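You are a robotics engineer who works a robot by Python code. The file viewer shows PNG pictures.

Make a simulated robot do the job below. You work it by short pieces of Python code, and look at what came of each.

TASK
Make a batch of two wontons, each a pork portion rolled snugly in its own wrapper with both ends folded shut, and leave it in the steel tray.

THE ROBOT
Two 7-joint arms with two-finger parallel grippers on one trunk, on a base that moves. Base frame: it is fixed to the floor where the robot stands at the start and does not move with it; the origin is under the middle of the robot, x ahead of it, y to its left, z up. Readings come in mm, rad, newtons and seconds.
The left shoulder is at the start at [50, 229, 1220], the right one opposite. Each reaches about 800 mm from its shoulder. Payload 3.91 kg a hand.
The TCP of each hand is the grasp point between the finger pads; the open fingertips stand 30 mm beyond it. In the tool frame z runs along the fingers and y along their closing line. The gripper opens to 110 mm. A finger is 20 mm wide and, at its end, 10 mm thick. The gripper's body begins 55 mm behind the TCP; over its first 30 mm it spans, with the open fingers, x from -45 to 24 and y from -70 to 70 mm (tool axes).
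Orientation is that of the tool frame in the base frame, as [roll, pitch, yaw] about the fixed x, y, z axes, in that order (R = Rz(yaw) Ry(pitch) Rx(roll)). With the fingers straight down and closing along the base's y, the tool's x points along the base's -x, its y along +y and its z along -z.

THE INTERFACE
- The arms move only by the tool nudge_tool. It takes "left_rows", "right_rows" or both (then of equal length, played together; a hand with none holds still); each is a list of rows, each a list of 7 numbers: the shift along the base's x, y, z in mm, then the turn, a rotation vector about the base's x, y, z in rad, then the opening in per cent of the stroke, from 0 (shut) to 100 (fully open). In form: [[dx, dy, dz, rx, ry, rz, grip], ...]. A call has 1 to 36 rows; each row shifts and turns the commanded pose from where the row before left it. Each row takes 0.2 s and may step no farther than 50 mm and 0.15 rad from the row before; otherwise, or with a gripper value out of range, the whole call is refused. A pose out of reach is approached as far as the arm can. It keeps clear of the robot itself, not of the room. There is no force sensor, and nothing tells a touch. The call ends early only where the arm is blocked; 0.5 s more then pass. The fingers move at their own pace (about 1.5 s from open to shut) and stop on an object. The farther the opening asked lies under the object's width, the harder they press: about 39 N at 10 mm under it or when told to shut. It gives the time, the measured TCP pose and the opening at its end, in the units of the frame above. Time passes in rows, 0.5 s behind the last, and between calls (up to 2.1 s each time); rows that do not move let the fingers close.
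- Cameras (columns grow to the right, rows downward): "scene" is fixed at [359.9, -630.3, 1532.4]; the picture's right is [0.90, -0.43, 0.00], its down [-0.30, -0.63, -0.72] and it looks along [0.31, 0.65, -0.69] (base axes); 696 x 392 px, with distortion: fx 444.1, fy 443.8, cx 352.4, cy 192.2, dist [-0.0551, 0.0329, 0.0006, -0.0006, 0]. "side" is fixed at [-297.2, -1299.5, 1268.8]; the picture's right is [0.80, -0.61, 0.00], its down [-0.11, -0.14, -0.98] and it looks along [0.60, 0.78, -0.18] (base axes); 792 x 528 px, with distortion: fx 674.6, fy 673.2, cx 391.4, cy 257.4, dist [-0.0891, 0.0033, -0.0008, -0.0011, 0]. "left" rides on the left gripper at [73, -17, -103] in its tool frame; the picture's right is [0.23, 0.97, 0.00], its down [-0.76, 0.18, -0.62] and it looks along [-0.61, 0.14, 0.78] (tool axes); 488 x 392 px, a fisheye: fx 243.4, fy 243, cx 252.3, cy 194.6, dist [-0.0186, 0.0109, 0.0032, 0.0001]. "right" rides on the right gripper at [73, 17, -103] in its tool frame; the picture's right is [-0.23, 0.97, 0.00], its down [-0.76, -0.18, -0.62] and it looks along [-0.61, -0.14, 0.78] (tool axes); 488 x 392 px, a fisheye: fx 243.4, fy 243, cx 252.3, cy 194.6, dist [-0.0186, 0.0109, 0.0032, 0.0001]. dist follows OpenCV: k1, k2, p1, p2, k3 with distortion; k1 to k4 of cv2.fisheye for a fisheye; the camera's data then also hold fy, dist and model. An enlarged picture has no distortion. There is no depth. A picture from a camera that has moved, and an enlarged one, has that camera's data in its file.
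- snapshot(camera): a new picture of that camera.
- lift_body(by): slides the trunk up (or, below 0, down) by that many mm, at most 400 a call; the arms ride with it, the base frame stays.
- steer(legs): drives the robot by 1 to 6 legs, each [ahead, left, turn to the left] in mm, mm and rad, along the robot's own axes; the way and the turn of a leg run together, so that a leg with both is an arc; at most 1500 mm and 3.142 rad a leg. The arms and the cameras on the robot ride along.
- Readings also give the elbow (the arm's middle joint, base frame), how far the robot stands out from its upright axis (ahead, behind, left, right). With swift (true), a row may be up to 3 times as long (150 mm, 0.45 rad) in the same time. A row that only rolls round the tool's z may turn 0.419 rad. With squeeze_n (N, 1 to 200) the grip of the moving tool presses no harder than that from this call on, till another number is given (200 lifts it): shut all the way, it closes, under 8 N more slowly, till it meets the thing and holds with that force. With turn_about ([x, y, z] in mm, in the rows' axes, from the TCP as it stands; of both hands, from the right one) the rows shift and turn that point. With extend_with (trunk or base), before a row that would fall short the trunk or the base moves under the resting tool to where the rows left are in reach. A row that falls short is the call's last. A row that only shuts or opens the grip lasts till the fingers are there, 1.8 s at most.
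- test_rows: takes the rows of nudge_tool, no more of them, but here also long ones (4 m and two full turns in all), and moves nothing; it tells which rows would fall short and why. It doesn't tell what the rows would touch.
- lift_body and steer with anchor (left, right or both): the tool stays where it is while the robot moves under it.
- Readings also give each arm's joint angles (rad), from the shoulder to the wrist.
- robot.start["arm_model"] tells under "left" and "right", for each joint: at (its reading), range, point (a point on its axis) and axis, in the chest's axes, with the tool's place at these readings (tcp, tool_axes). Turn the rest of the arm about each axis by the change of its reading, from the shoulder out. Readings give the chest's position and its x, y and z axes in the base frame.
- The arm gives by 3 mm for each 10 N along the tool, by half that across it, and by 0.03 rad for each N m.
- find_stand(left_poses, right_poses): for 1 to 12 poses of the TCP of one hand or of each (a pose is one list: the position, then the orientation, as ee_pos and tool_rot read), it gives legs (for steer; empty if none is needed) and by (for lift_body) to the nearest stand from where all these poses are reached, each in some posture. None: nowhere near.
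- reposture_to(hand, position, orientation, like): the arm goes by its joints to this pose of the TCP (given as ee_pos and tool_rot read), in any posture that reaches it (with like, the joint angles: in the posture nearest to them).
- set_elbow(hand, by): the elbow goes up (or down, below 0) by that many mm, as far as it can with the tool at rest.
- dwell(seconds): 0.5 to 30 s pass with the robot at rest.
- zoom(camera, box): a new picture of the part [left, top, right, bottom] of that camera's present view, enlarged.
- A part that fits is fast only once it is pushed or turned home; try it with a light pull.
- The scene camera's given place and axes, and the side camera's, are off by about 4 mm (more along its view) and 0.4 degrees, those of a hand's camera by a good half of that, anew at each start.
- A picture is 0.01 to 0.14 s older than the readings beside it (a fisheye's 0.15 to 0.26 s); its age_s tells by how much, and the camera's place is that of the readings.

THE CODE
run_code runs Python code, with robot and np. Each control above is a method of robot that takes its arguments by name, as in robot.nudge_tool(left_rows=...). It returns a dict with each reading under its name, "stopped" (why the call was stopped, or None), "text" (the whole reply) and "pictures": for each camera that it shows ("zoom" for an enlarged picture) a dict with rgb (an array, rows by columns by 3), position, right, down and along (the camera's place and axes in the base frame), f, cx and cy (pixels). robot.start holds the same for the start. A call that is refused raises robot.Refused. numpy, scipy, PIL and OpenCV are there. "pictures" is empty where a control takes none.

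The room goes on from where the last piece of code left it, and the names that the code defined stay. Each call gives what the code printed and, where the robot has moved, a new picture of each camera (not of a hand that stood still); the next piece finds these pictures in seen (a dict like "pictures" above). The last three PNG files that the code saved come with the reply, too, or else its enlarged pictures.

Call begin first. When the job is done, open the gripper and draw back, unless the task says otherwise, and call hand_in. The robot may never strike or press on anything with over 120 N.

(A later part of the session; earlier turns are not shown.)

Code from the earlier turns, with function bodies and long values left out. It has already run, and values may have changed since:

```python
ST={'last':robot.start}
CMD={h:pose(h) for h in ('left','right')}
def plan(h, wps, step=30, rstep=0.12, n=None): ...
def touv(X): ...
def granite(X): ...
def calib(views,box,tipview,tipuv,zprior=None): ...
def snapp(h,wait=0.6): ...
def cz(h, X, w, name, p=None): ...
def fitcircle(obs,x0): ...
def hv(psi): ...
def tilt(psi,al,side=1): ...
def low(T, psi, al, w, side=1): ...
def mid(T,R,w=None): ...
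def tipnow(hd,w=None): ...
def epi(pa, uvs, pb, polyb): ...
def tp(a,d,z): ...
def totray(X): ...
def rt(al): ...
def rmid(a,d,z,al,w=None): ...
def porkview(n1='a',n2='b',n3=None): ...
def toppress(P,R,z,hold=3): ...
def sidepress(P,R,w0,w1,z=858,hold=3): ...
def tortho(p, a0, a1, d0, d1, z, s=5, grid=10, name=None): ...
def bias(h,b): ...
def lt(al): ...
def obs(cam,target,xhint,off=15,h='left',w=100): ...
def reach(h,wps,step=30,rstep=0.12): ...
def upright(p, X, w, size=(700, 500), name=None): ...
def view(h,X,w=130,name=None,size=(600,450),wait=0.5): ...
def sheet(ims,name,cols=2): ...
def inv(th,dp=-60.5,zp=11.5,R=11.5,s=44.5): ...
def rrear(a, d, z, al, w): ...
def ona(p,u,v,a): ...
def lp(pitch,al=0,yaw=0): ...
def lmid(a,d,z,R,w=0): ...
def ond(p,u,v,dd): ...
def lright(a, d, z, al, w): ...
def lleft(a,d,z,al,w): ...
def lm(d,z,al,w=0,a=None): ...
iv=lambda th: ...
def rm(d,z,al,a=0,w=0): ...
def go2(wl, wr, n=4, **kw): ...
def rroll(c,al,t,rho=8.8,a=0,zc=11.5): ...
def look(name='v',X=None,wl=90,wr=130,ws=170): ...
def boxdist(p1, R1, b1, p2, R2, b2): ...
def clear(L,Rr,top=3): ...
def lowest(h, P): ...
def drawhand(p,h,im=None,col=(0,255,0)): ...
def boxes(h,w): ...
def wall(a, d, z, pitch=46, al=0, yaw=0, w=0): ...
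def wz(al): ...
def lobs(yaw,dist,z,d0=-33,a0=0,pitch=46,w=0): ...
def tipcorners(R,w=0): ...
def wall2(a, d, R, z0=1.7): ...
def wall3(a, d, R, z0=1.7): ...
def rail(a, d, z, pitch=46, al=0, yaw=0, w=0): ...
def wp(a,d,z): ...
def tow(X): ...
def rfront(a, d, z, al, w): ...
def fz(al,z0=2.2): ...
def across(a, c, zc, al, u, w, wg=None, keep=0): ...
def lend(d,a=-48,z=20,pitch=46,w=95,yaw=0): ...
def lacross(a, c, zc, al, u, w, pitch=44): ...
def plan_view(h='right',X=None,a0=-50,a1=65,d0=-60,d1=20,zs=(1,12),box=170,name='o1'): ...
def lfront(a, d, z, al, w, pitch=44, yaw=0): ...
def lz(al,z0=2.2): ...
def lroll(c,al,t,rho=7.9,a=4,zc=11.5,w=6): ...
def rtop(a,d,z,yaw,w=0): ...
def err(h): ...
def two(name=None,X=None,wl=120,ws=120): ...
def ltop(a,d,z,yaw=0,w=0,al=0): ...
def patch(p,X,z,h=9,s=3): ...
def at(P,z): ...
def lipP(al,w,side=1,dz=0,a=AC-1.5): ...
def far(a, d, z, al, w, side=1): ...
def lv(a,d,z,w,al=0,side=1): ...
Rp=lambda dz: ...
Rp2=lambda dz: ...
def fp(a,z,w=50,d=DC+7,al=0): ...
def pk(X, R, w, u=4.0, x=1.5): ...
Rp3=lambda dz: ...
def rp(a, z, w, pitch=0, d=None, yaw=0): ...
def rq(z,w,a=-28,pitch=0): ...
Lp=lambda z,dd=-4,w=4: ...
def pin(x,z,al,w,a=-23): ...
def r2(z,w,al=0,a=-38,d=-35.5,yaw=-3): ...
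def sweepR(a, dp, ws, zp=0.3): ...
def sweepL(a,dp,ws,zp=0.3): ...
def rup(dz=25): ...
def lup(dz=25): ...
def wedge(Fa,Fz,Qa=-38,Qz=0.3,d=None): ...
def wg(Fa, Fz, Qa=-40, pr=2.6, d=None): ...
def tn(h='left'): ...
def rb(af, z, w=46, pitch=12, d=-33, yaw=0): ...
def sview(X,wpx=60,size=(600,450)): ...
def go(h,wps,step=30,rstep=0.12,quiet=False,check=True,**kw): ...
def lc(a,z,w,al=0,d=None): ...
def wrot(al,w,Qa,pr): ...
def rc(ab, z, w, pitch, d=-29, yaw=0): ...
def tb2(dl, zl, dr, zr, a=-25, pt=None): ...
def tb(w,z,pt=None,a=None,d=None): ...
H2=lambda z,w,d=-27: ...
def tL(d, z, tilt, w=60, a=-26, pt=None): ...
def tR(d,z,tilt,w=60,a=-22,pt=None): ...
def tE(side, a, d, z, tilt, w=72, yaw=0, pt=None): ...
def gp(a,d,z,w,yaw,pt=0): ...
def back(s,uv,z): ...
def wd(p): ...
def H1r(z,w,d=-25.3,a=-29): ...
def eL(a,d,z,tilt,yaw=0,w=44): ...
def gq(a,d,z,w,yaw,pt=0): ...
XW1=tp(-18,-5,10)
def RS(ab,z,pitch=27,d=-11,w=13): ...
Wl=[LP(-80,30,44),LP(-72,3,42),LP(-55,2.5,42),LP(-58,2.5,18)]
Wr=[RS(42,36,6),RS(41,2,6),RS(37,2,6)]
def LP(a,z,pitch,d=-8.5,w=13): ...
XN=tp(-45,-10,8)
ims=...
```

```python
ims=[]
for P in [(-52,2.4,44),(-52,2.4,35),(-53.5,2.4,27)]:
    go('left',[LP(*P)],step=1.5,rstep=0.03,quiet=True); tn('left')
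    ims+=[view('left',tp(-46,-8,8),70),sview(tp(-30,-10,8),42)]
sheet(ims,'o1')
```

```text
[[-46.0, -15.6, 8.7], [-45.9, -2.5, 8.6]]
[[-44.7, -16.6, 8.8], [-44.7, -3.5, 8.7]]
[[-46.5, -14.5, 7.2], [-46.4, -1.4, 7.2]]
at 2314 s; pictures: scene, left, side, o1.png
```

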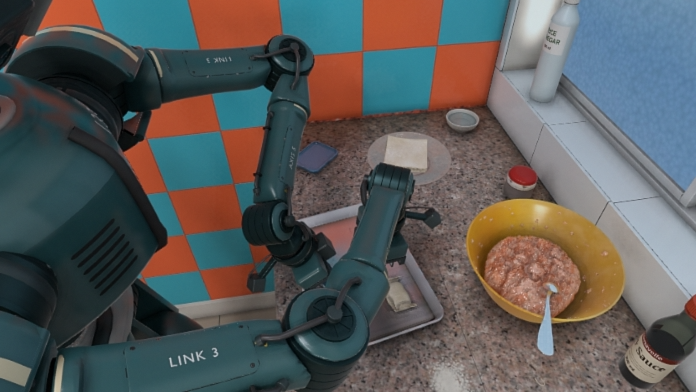

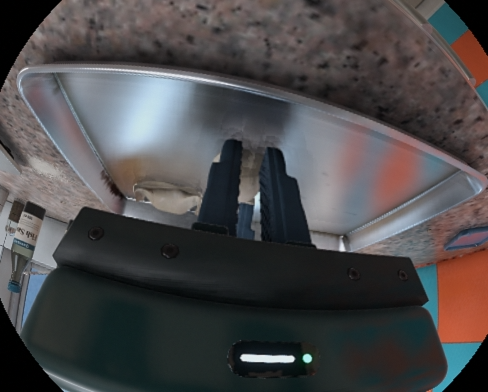

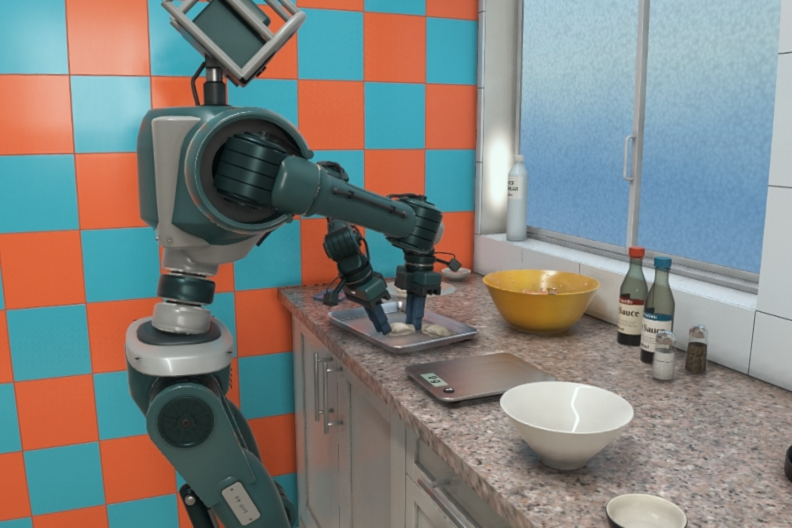

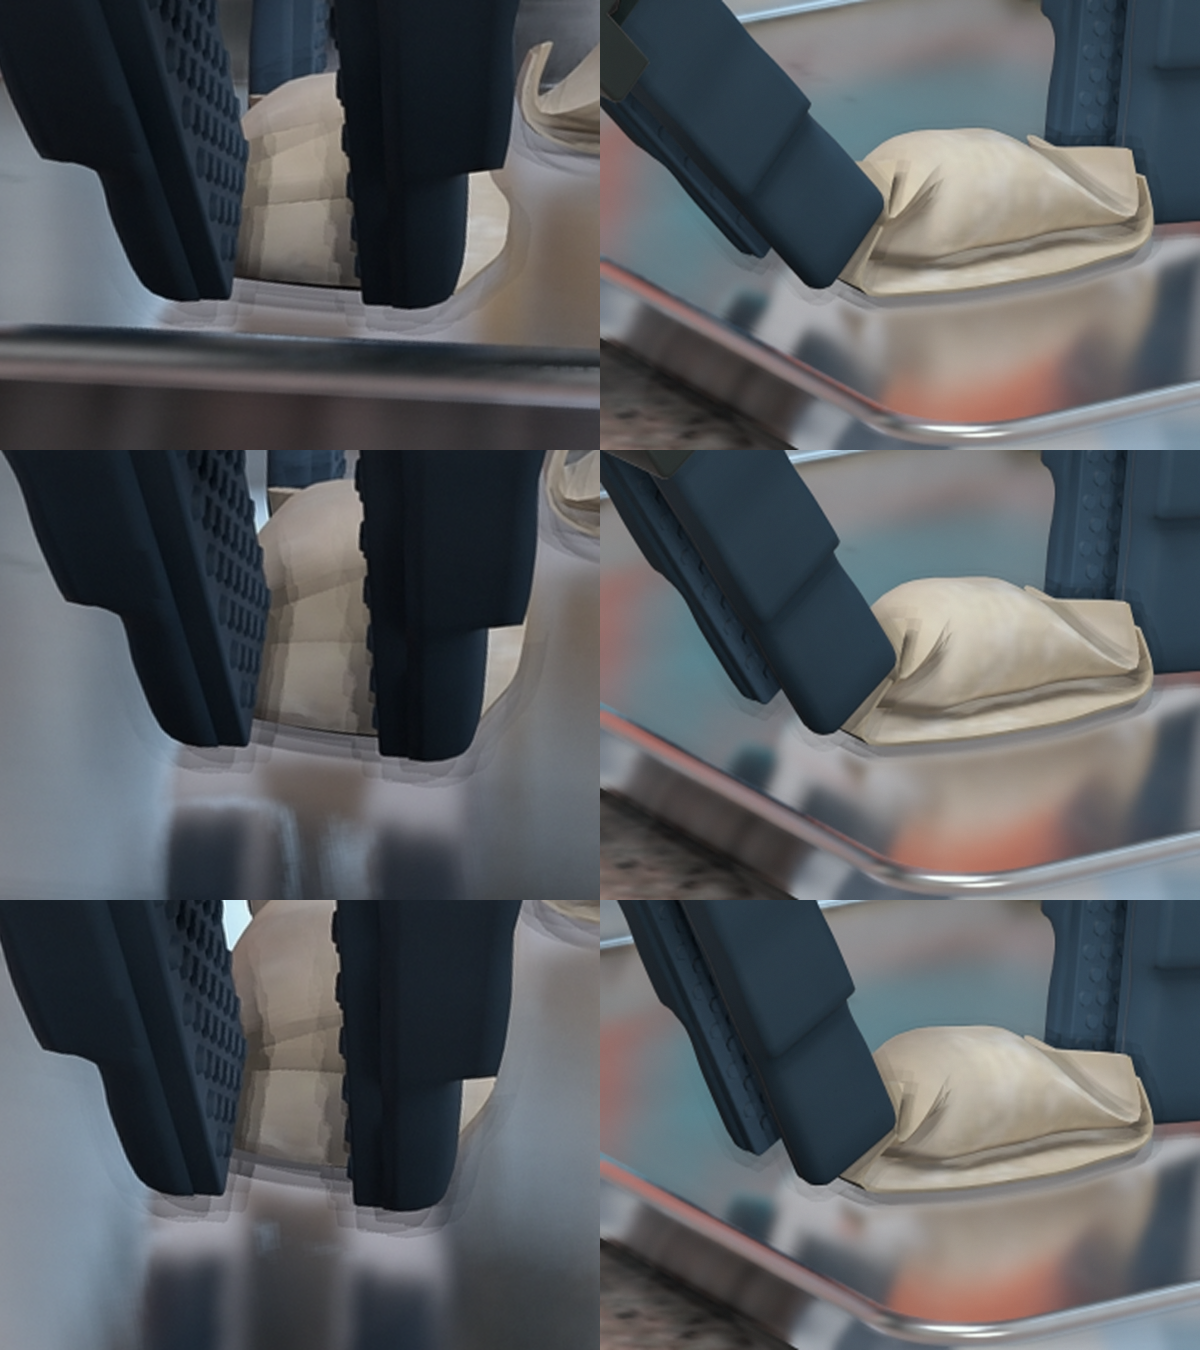

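```python
print(wd(ST['last']['left_elbow']))
go('left',[LP(-53,1.8,20)],step=1.5,rstep=0.03,quiet=True); tn('left'); print(wd(ST['last']['left_elbow']))
ims=[view('left',tp(-46,-8,8),70),sview(tp(-30,-10,8),42)]
go('left',[LP(-53,10,24),LP(-58,28,30),LP(-90,36,42,-10,60)],step=4,rstep=0.04,quiet=True)
ims+=[view('left',tp(-40,-8,8),70),sview(tp(-25,-10,8),42)]
sheet(ims,'o1')
```

```text
245.07035225301
[[-44.4, -15.7, 6.7], [-44.3, -2.6, 6.5]]
234.6311060465442
at 2320 s; pictures: scene, left, side, o1.png
```

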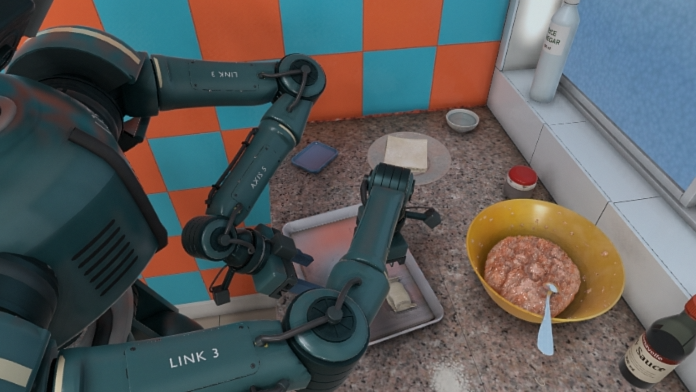

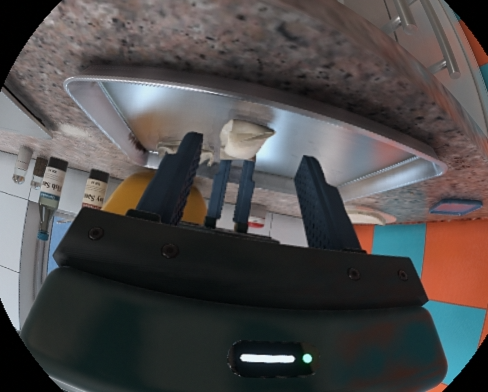

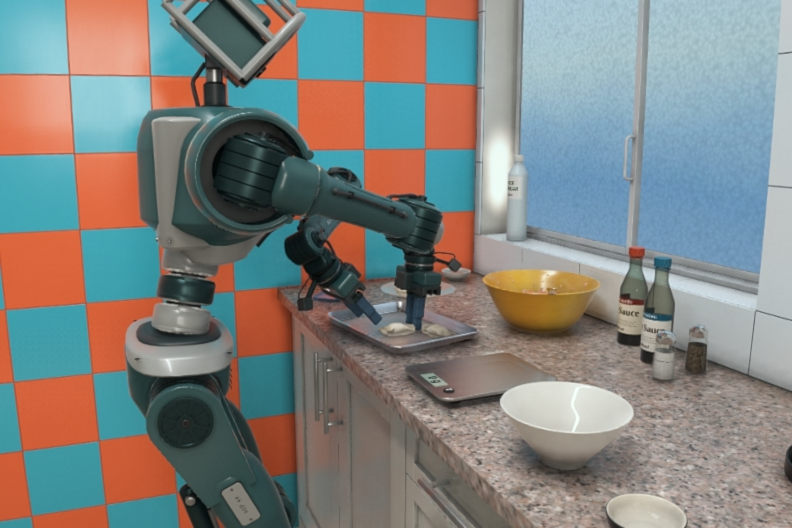

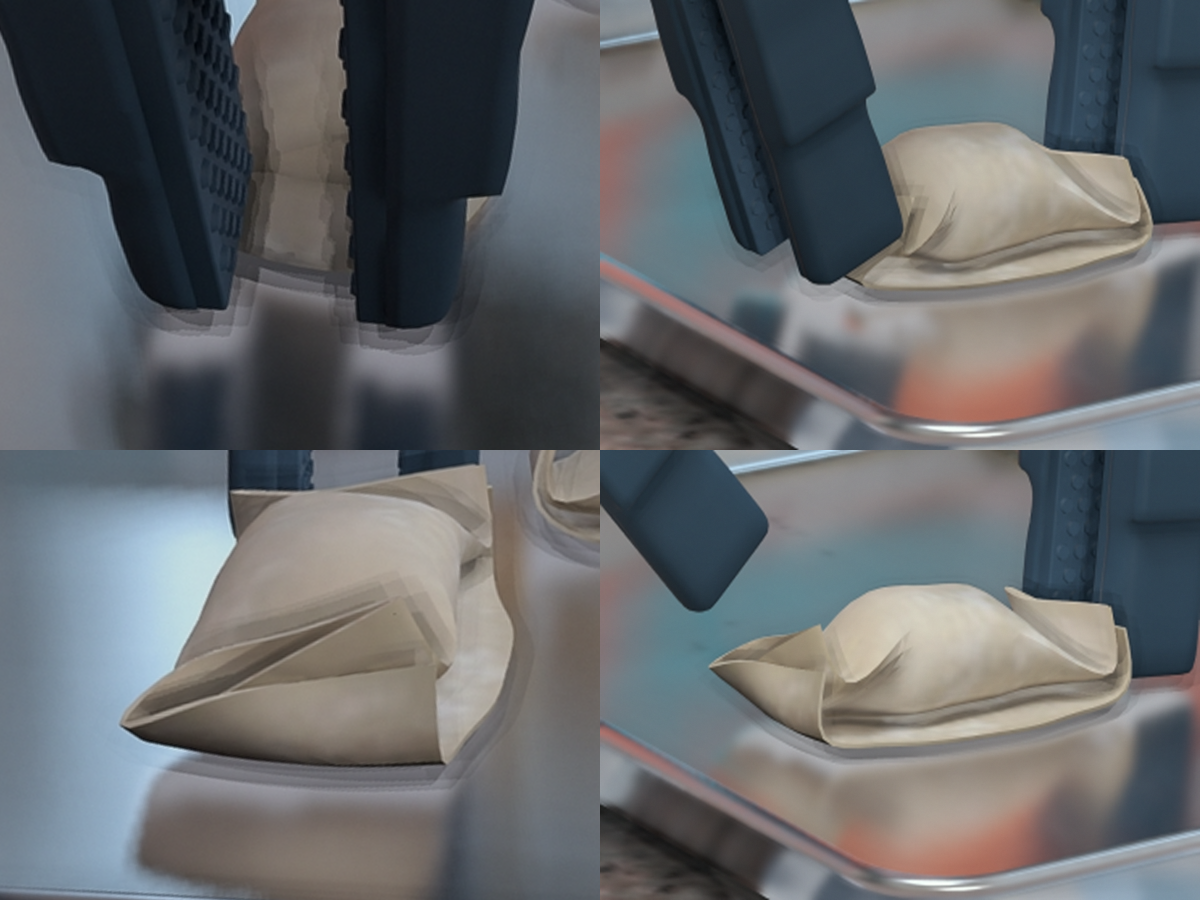

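```python
go('right',[RS(40,3,6),RS(40,40,6),gq(-10,-5,50,100,0)],step=7,rstep=0.06,quiet=True)
go('right',[gq(-40,0,52,100,0)],step=10,quiet=True) if clear((CMD['left'][0],CMD['left'][1],60),gq(-40,0,52,100,0),1)[0][0]>8 else print('stay')
z=plan_view('right',a0=-70,a1=30,d0=-45,d1=30,zs=(4,14),box=200,name='o2')
sheet([view('left',XW1,80),sview(XW1,50)],'o1')
```

```text
cam [ 33. -20. 182.]
at 2325 s; pictures: scene, right, side, o2.png, o1.png
```

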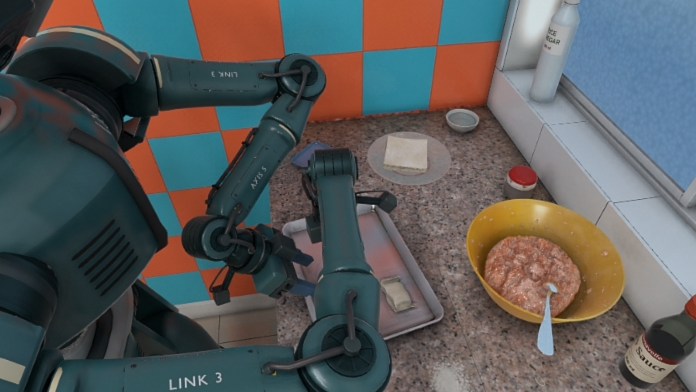

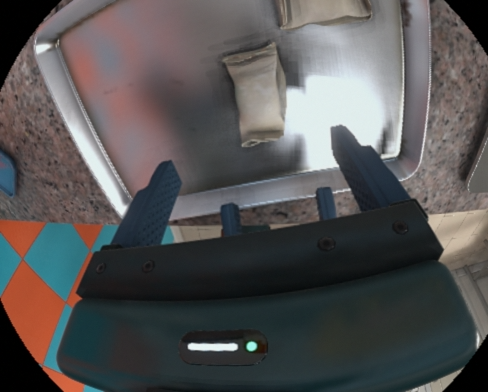

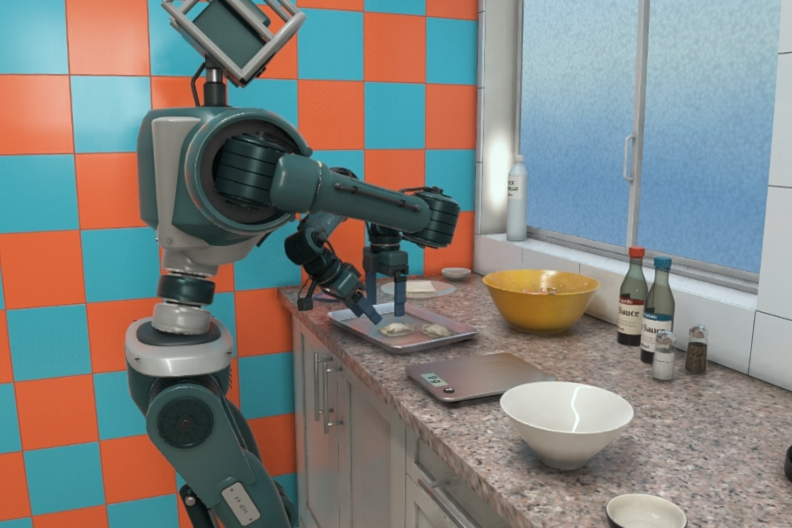

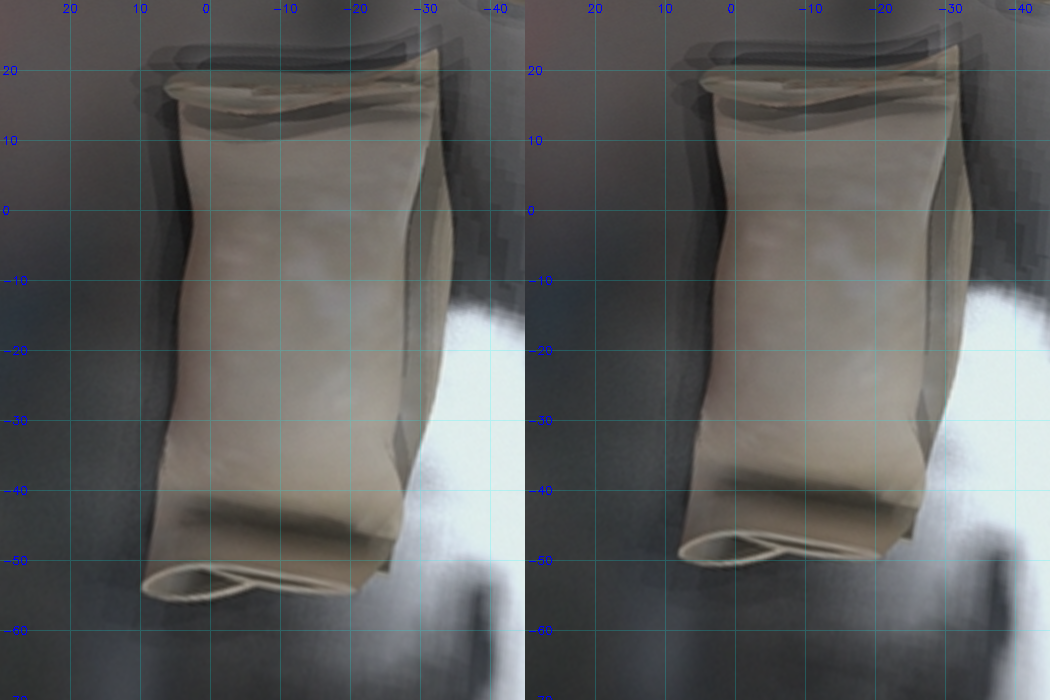

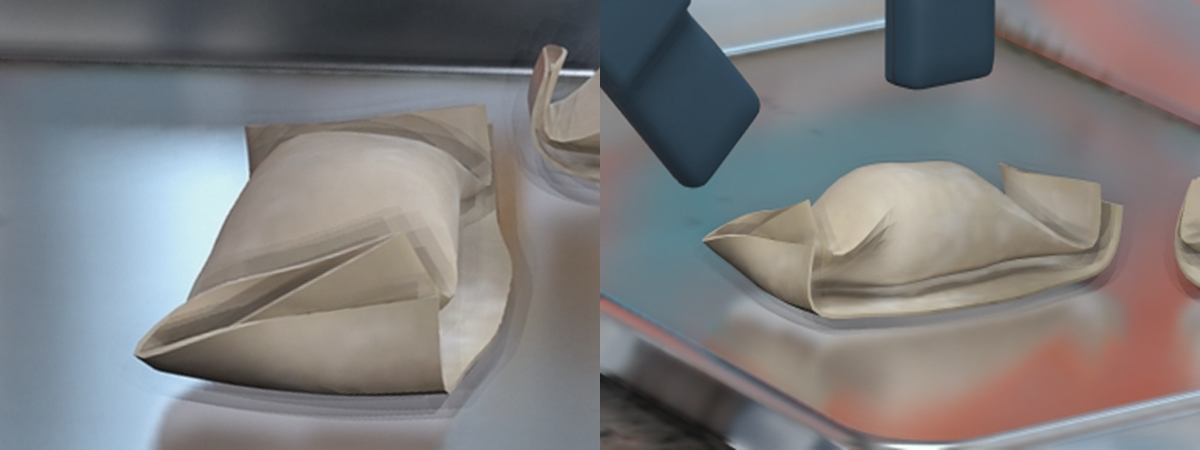

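```python
def LPy(a,d,z,pitch,yaw,w=2): return rail(a-5.2,d-2.3,z+0.2,pitch,0,yaw,w)
go('right',[gq(-10,-8,50,100,0)],step=12,quiet=True)
go('right',[gq(10,-10,48,13,0,3)],step=12,quiet=True)
go('right',[RS(44,36,6,-13),RS(43,2,6,-13)],step=8,rstep=0.06,quiet=True)
go('right',[RS(37,1.6,6,-13)],step=1.5,quiet=True); tn('right')
Wl=[LPy(-74,10,30,44,-18),LPy(-66,8,2.4,46,-18),LPy(-50,3,2.4,44,-18),LPy(-49,3,2,22,-18)]
print(reach('left',Wl,8,0.06),clear(Wl[3],(CMD['right'][0],CMD['right'][1],13),1)); print(lowest('left',Wl[1]))
go('left',[LP(-90,36,42,-5,2)],step=10,quiet=True)
go('left',Wl[:2],step=5,rstep=0.05,quiet=True); tn('left'); print(wd(ST['last']['left_elbow']))
ims=[]
for P in [(-58,5.5,2.4,46),(-52,3.5,2.4,45)]:
    go('left',[LPy(*P,-18)],step=1.5,rstep=0.03,quiet=True); tn('left')
    ims+=[view('left',tp(-44,-4,8),70),sview(tp(-30,-10,8),42)]
sheet(ims,'o1')
```

```text
[[31.0, -5.7, 1.9], [31.0, -18.9, 1.8]]
(True, 'every row is in reach') [(23.5, 'box', 'box')]
[('tipA', [-70.9, 6.7, 2.6]), ('tipB', [-74.6, -4.8, 2.6]), ('fA', [-85.6, 11.4, 15.4]), ('fB', [-90.8, -4.7, 15.4]), ('body', [-156.0, -22.5, 50.5]), ('box', [-113.5, 0.5, 86.4]), ('back', [-196.0, 2.1, 70.9]), ('cam', [-223.5, 20.5, 32.2])]
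[[-59.4, 6.3, 8.2], [-59.4, 6.4, 8.2]]
211.22299072873864
[[-52.3, 3.5, 8.7], [-52.3, 3.6, 8.7]]
[[-44.9, 2.9, 8.4], [-44.9, 3.0, 8.4]]
at 2339 s; pictures: scene, right, left, side, o1.png
```

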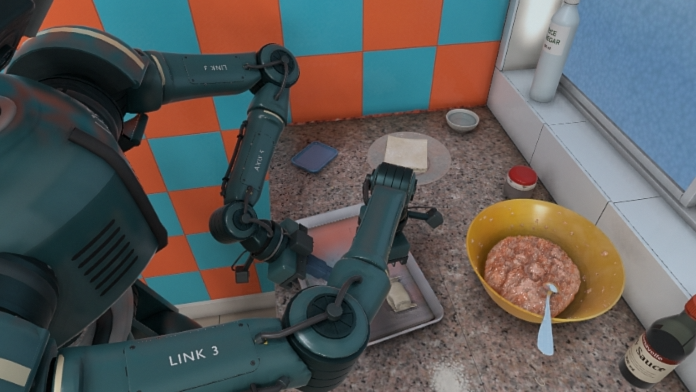

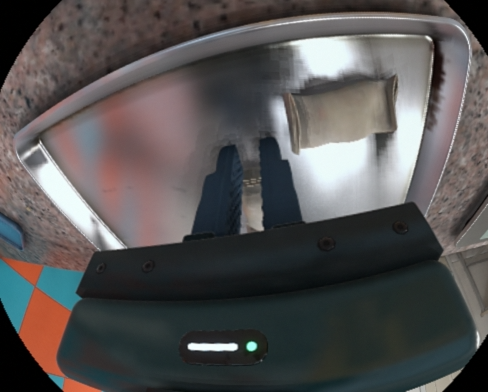

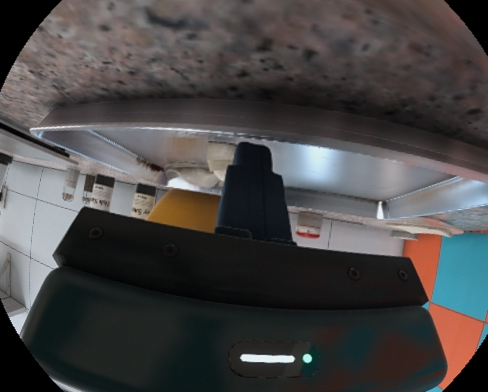

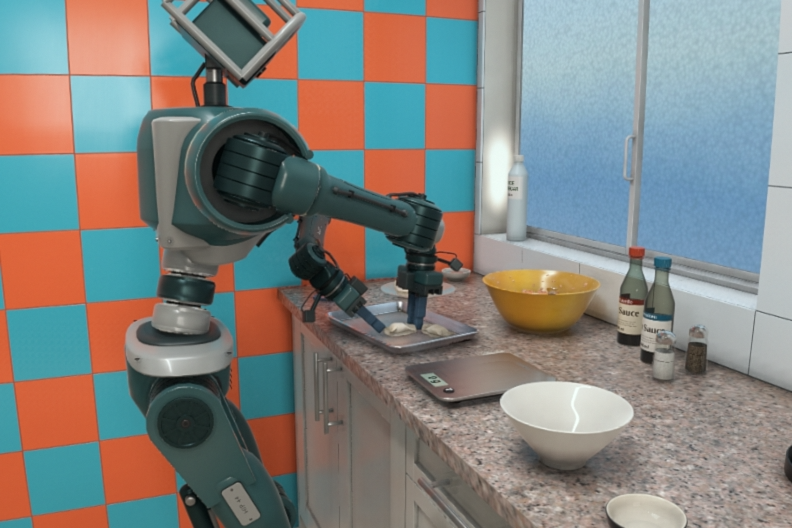

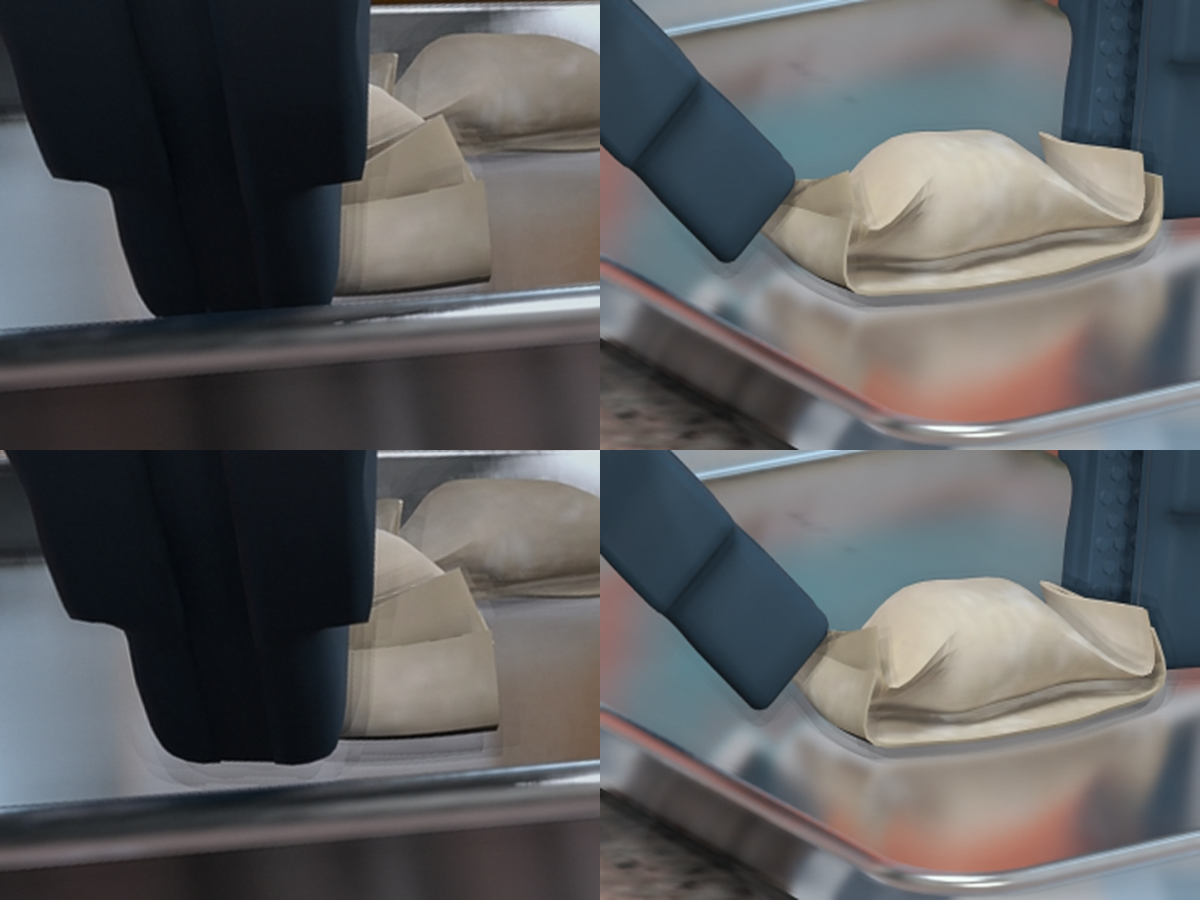

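```python
ims=[]
for P in [(-48.5,0.5,2.4,40),(-48,0,2.2,29),(-48,0,1.8,21)]:
    go('left',[LPy(*P,-16)],step=1.5,rstep=0.03,quiet=True); tn('left')
    ims+=[view('left',tp(-40,-6,8),70),sview(tp(-26,-12,8),42)]
print(wd(ST['last']['left_elbow']))
sheet(ims,'o1')
```

```text
[[-40.7, -1.5, 8.6], [-40.7, -1.4, 8.6]]
[[-39.1, -1.0, 7.3], [-39.1, -0.9, 7.3]]
[[-39.0, -1.8, 7.0], [-39.0, -1.7, 7.0]]
207.08993887874274
at 2345 s; pictures: scene, left, side, o1.png
```

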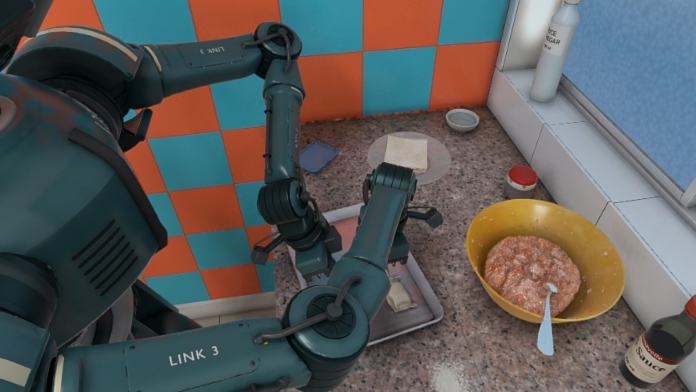

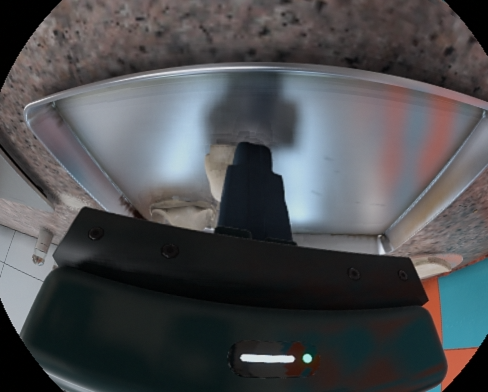

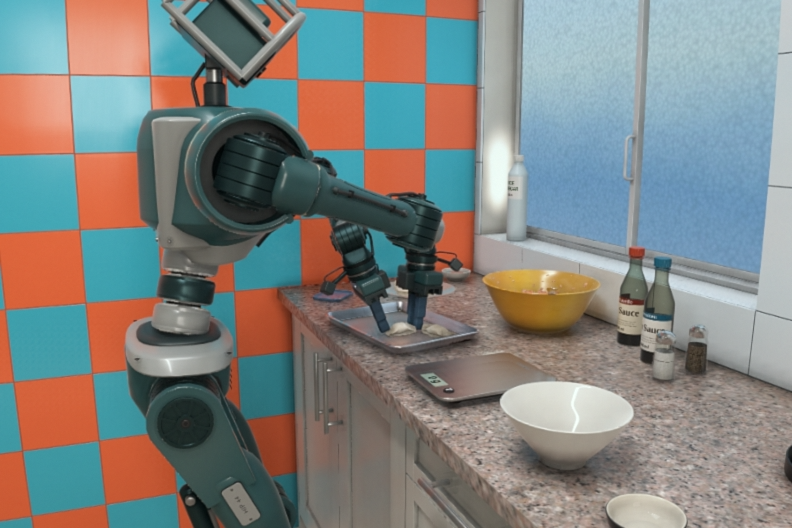

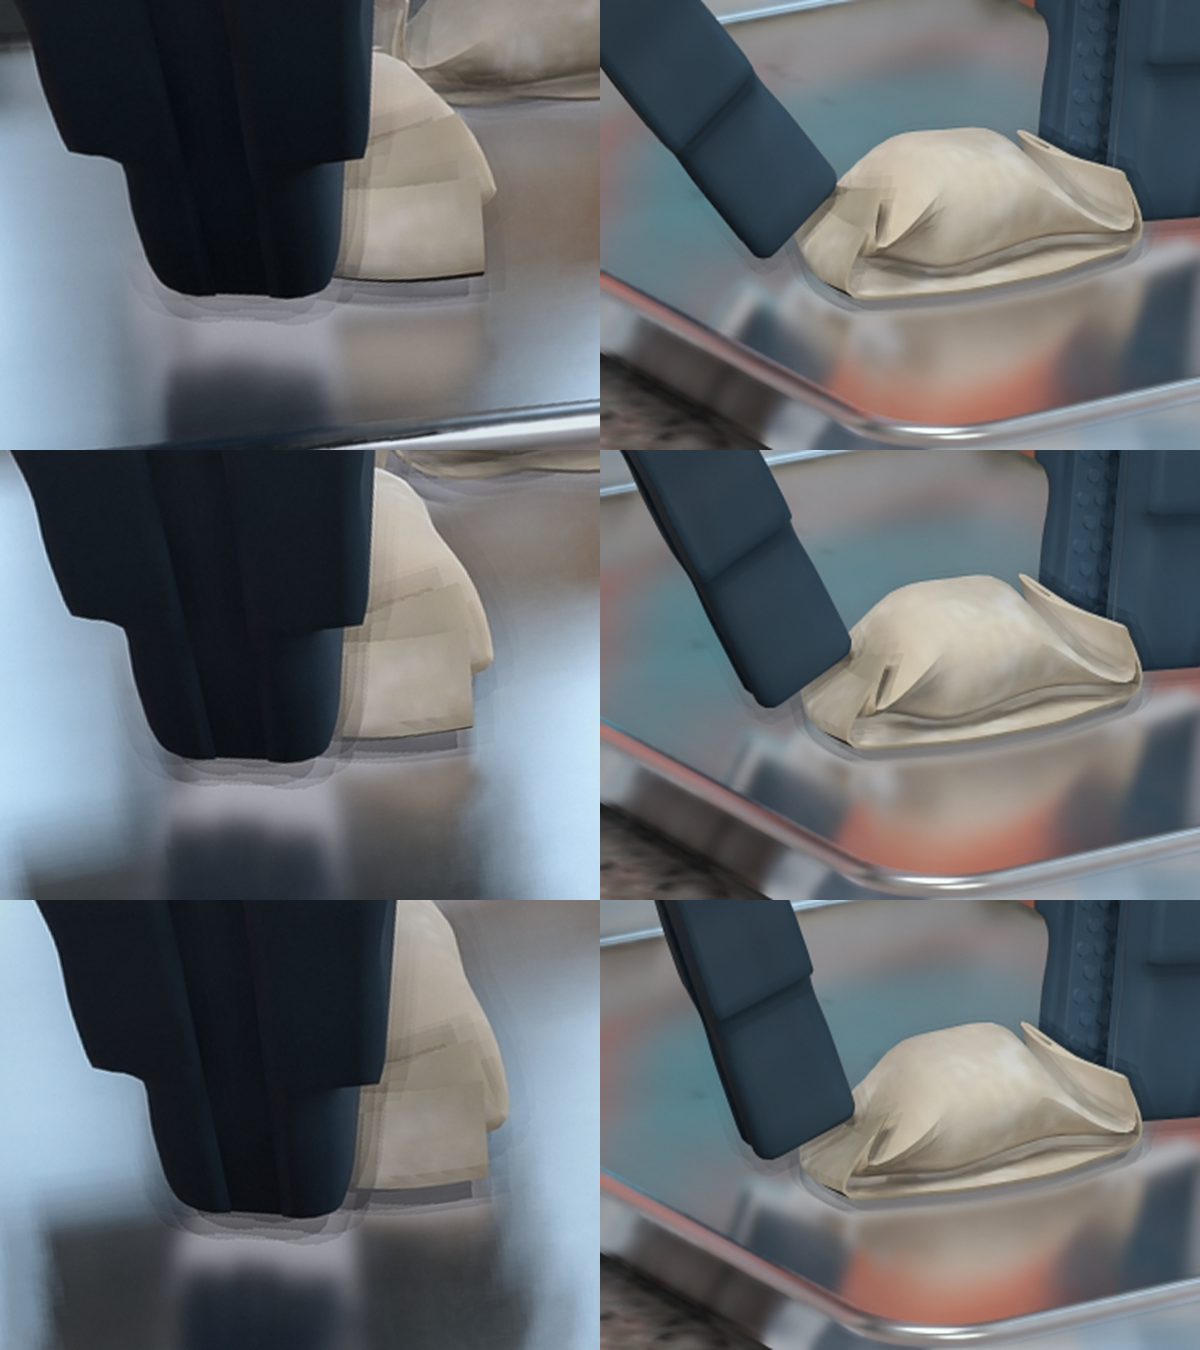

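```python
go('left',[LPy(-48,0,-0.2,19,-16)],step=1,rstep=0.03,quiet=True); tn('left')
i0=sview(tp(-26,-12,8),42)
go('left',[LPy(-48,0,10,23,-16),LPy(-54,2,28,30,-12),LP(-92,38,42,-10,60)],step=4,rstep=0.04,quiet=True)
go('right',[RS(43,3,6,-13),RS(43,40,6,-13),gq(-10,-5,50,100,0),gq(-36,-5,52,100,0)],step=8,rstep=0.06,quiet=True)
z=plan_view('right',a0=-65,a1=35,d0=-50,d1=25,zs=(4,14),box=200,name='o2')
XW1=tp(-13,-14,10)
sheet([i0,view('left',XW1,80),sview(XW1,50)],'o1')
```

```text
[[-39.6, -3.1, 3.4], [-39.6, -3.0, 3.4]]
cam [ 39. -27. 181.]
at 2355 s; pictures: scene, right, left, side, o2.png, o1.png
```

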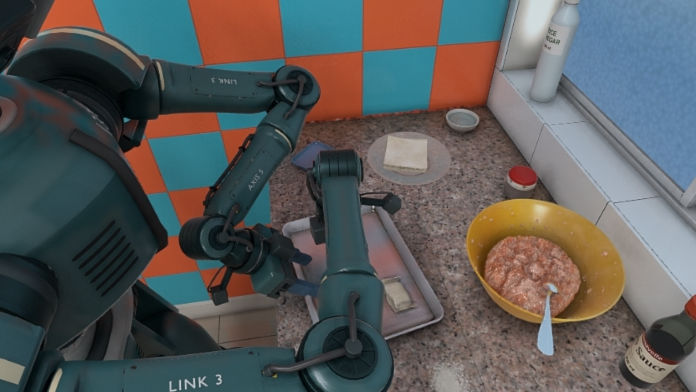

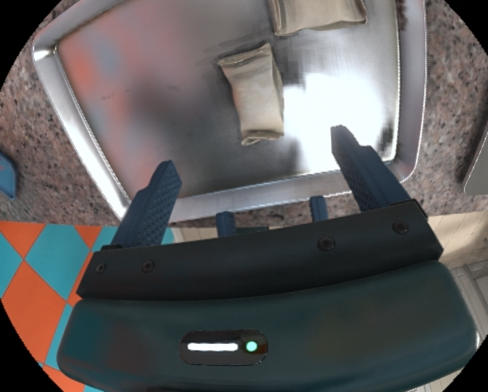

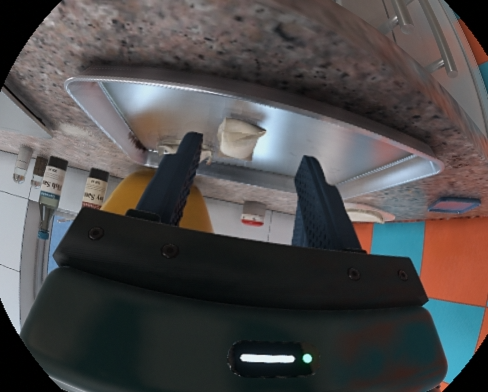

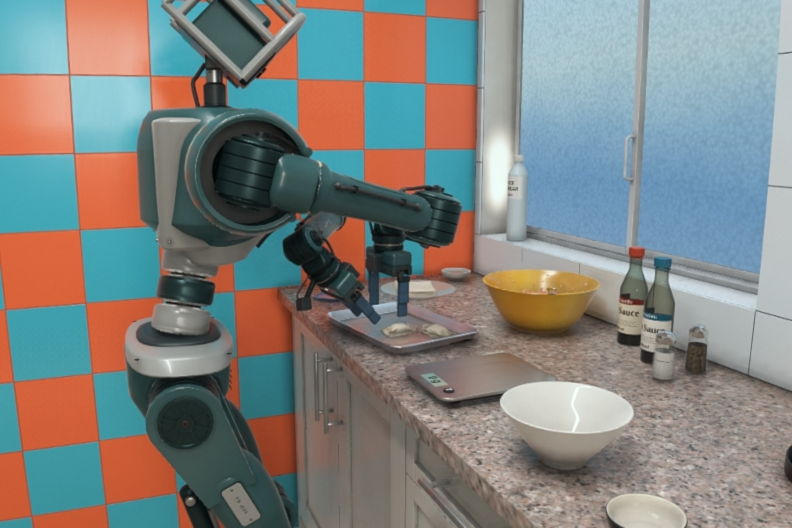

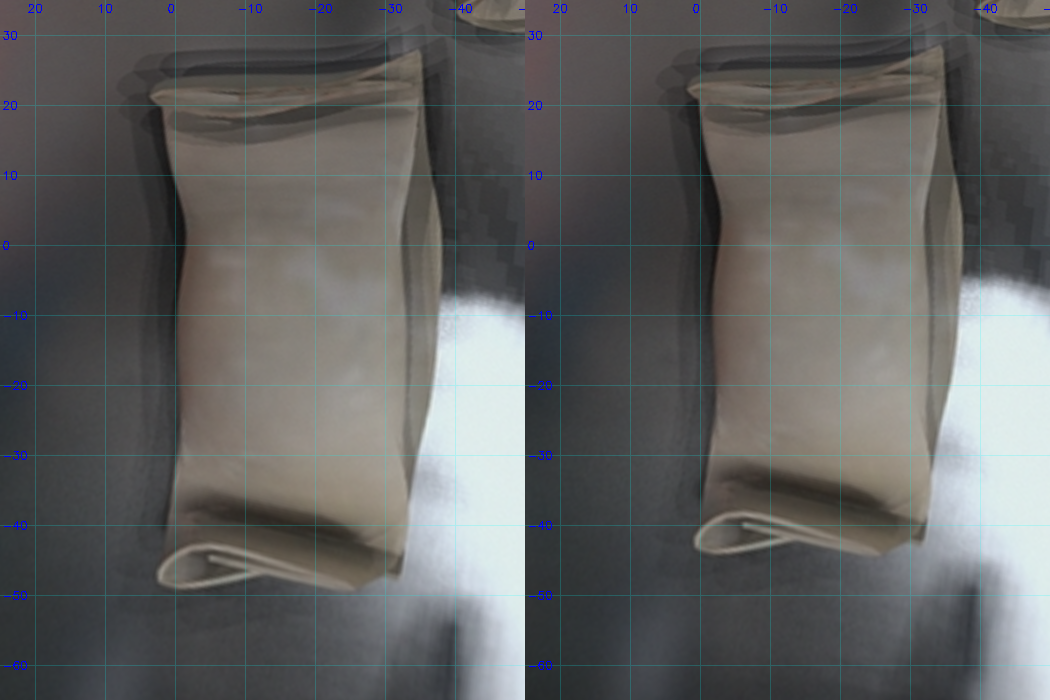

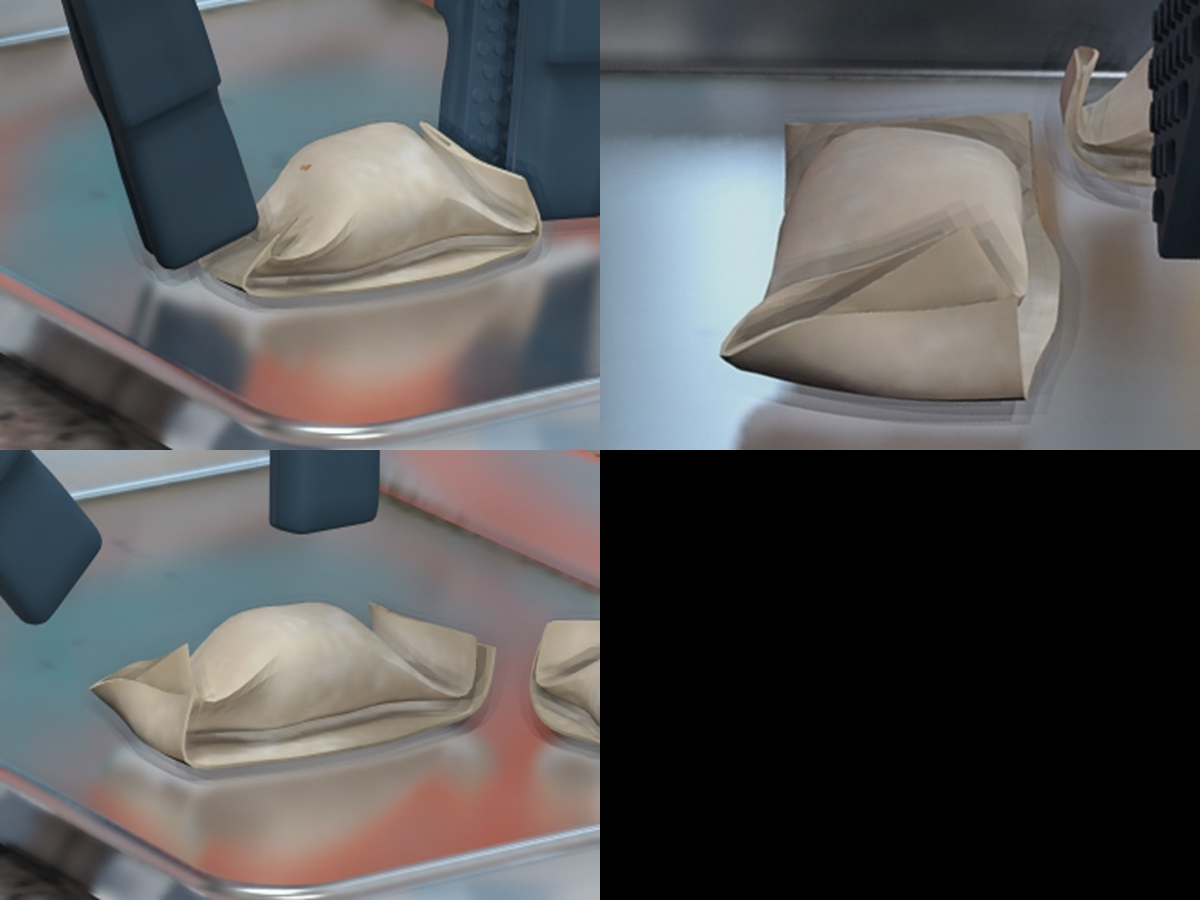

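```python
Ln=rail(-105,-10,48,48,0,0,60)
W=[gq(-10,-17,45,90,0),gq(-10,-17,45,90,-45),gq(-10,-17,45,90,-92),gq(-10,-17,3.5,90,-92),gq(-18,2,4,62,-92),gq(-18,2,4,62,-45),gq(-18,2,4,62,0),gq(-18,2,4,62,45),gq(-18,-4,4,62,88)]
rows,_,_=plan('right',W,1e3,0.3); print(len(rows)); print(robot.test_rows(right_rows=rows[:36])['text'])
print([clear(Ln,(w[0],w[1],90),1)[0][0] for w in W])
```

```text
21
every row is in reach
[71.3, 32.1, 21.9, 21.9, 14.9, 24.1, 39.6, 24.1, 15.1]
at 2355 s; pictures: scene, side
```

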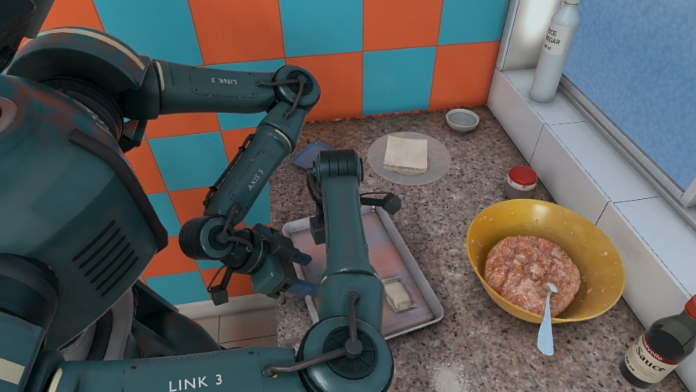

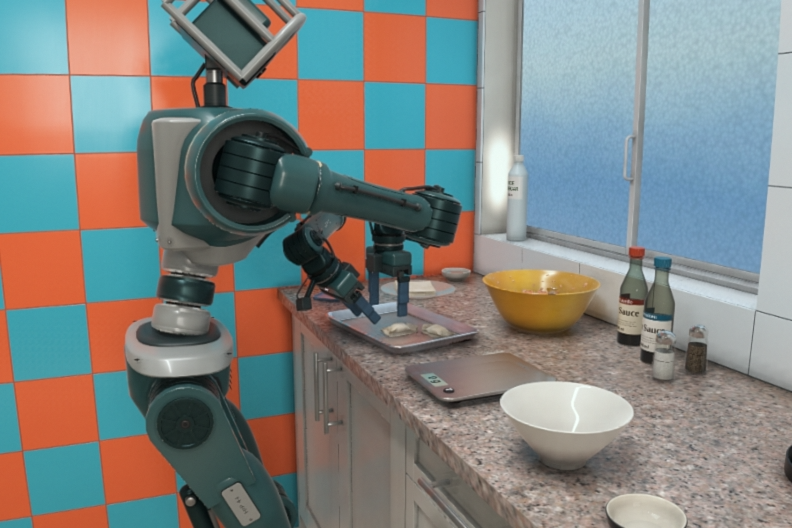

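```python
go('left',[Ln],step=10,quiet=True)
go('right',[gq(-10,-14,48,86,0),gq(-10,-14,45,86,-90)],step=10,rstep=0.12)
go('right',[gq(-10,-14.5,4,86,-90)],step=6); tn('right')
```

```text
right pos [ 566.6 -201.6  927.1] err [-0.332 -0.428  0.1  ] rerr [ 0.002 -0.007  0.   ] w 85.5 q [ 1.2  -0.05 -1.45  1.37 -1.97  1.62  2.76] elb [414.6, -464.2, 1108.9]
right pos [ 568.  -203.   885.7] err [ 1.107 -1.329 -0.3  ] rerr [ 0.002 -0.005  0.004] w 85.5 q [ 1.14 -0.06 -1.5   1.31 -2.02  1.55  2.72] elb [409.0, -457.9, 1091.7]
[[34.1, -15.5, 3.9], [-51.4, -15.9, 3.5]]
at 2361 s; pictures: scene, right, left, side
```

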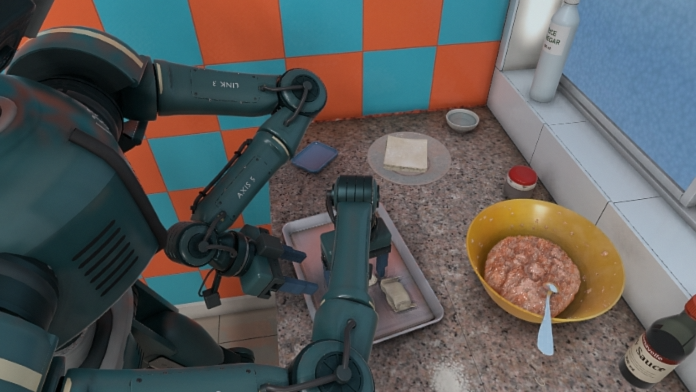

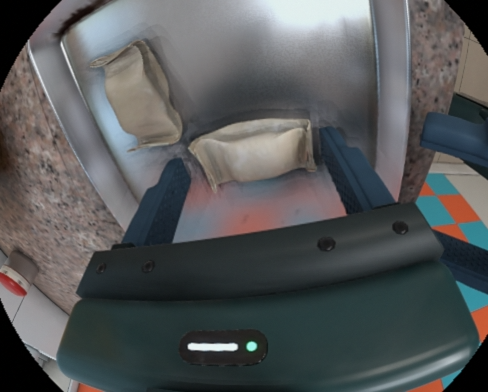

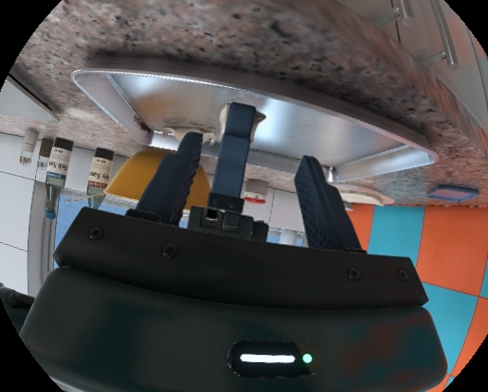

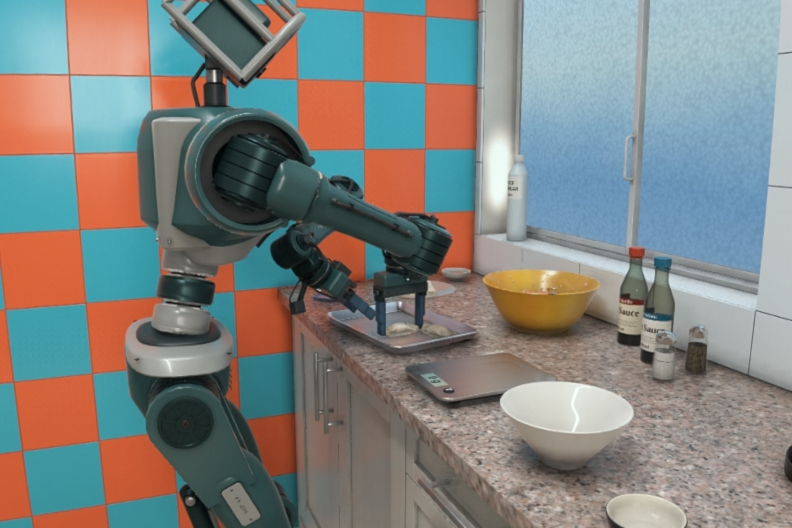

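```python
go('right',[gq(-11,-14.5,4,75,-90)],quiet=True)
go('right',[gq(-11,-14.5,4,68,-90)],quiet=True)
go('right',[gq(-11,-14.5,4,63,-90)],quiet=True); tn('right')
go('right',[gq(-17,3,4.3,None,-90)],step=3,quiet=True)
i0=view('right',tp(-17,3,10),110)
go('right',[gq(-17,3,4.3,None,0)],step=3,rstep=0.05,quiet=True); tn('right')
i1=view('right',tp(-17,3,10),110); i2=view('left',tp(-17,3,10),110)
sheet([i0,i1,i2,sview(tp(-17,3,10),60)],'o1')
```

```text
[[19.5, -16.4, 4.3], [-41.0, -16.8, 3.9]]
[[-18.2, 33.3, 3.6], [-18.1, -29.5, 3.2]]
at 2374 s; pictures: scene, right, side, o1.png
```

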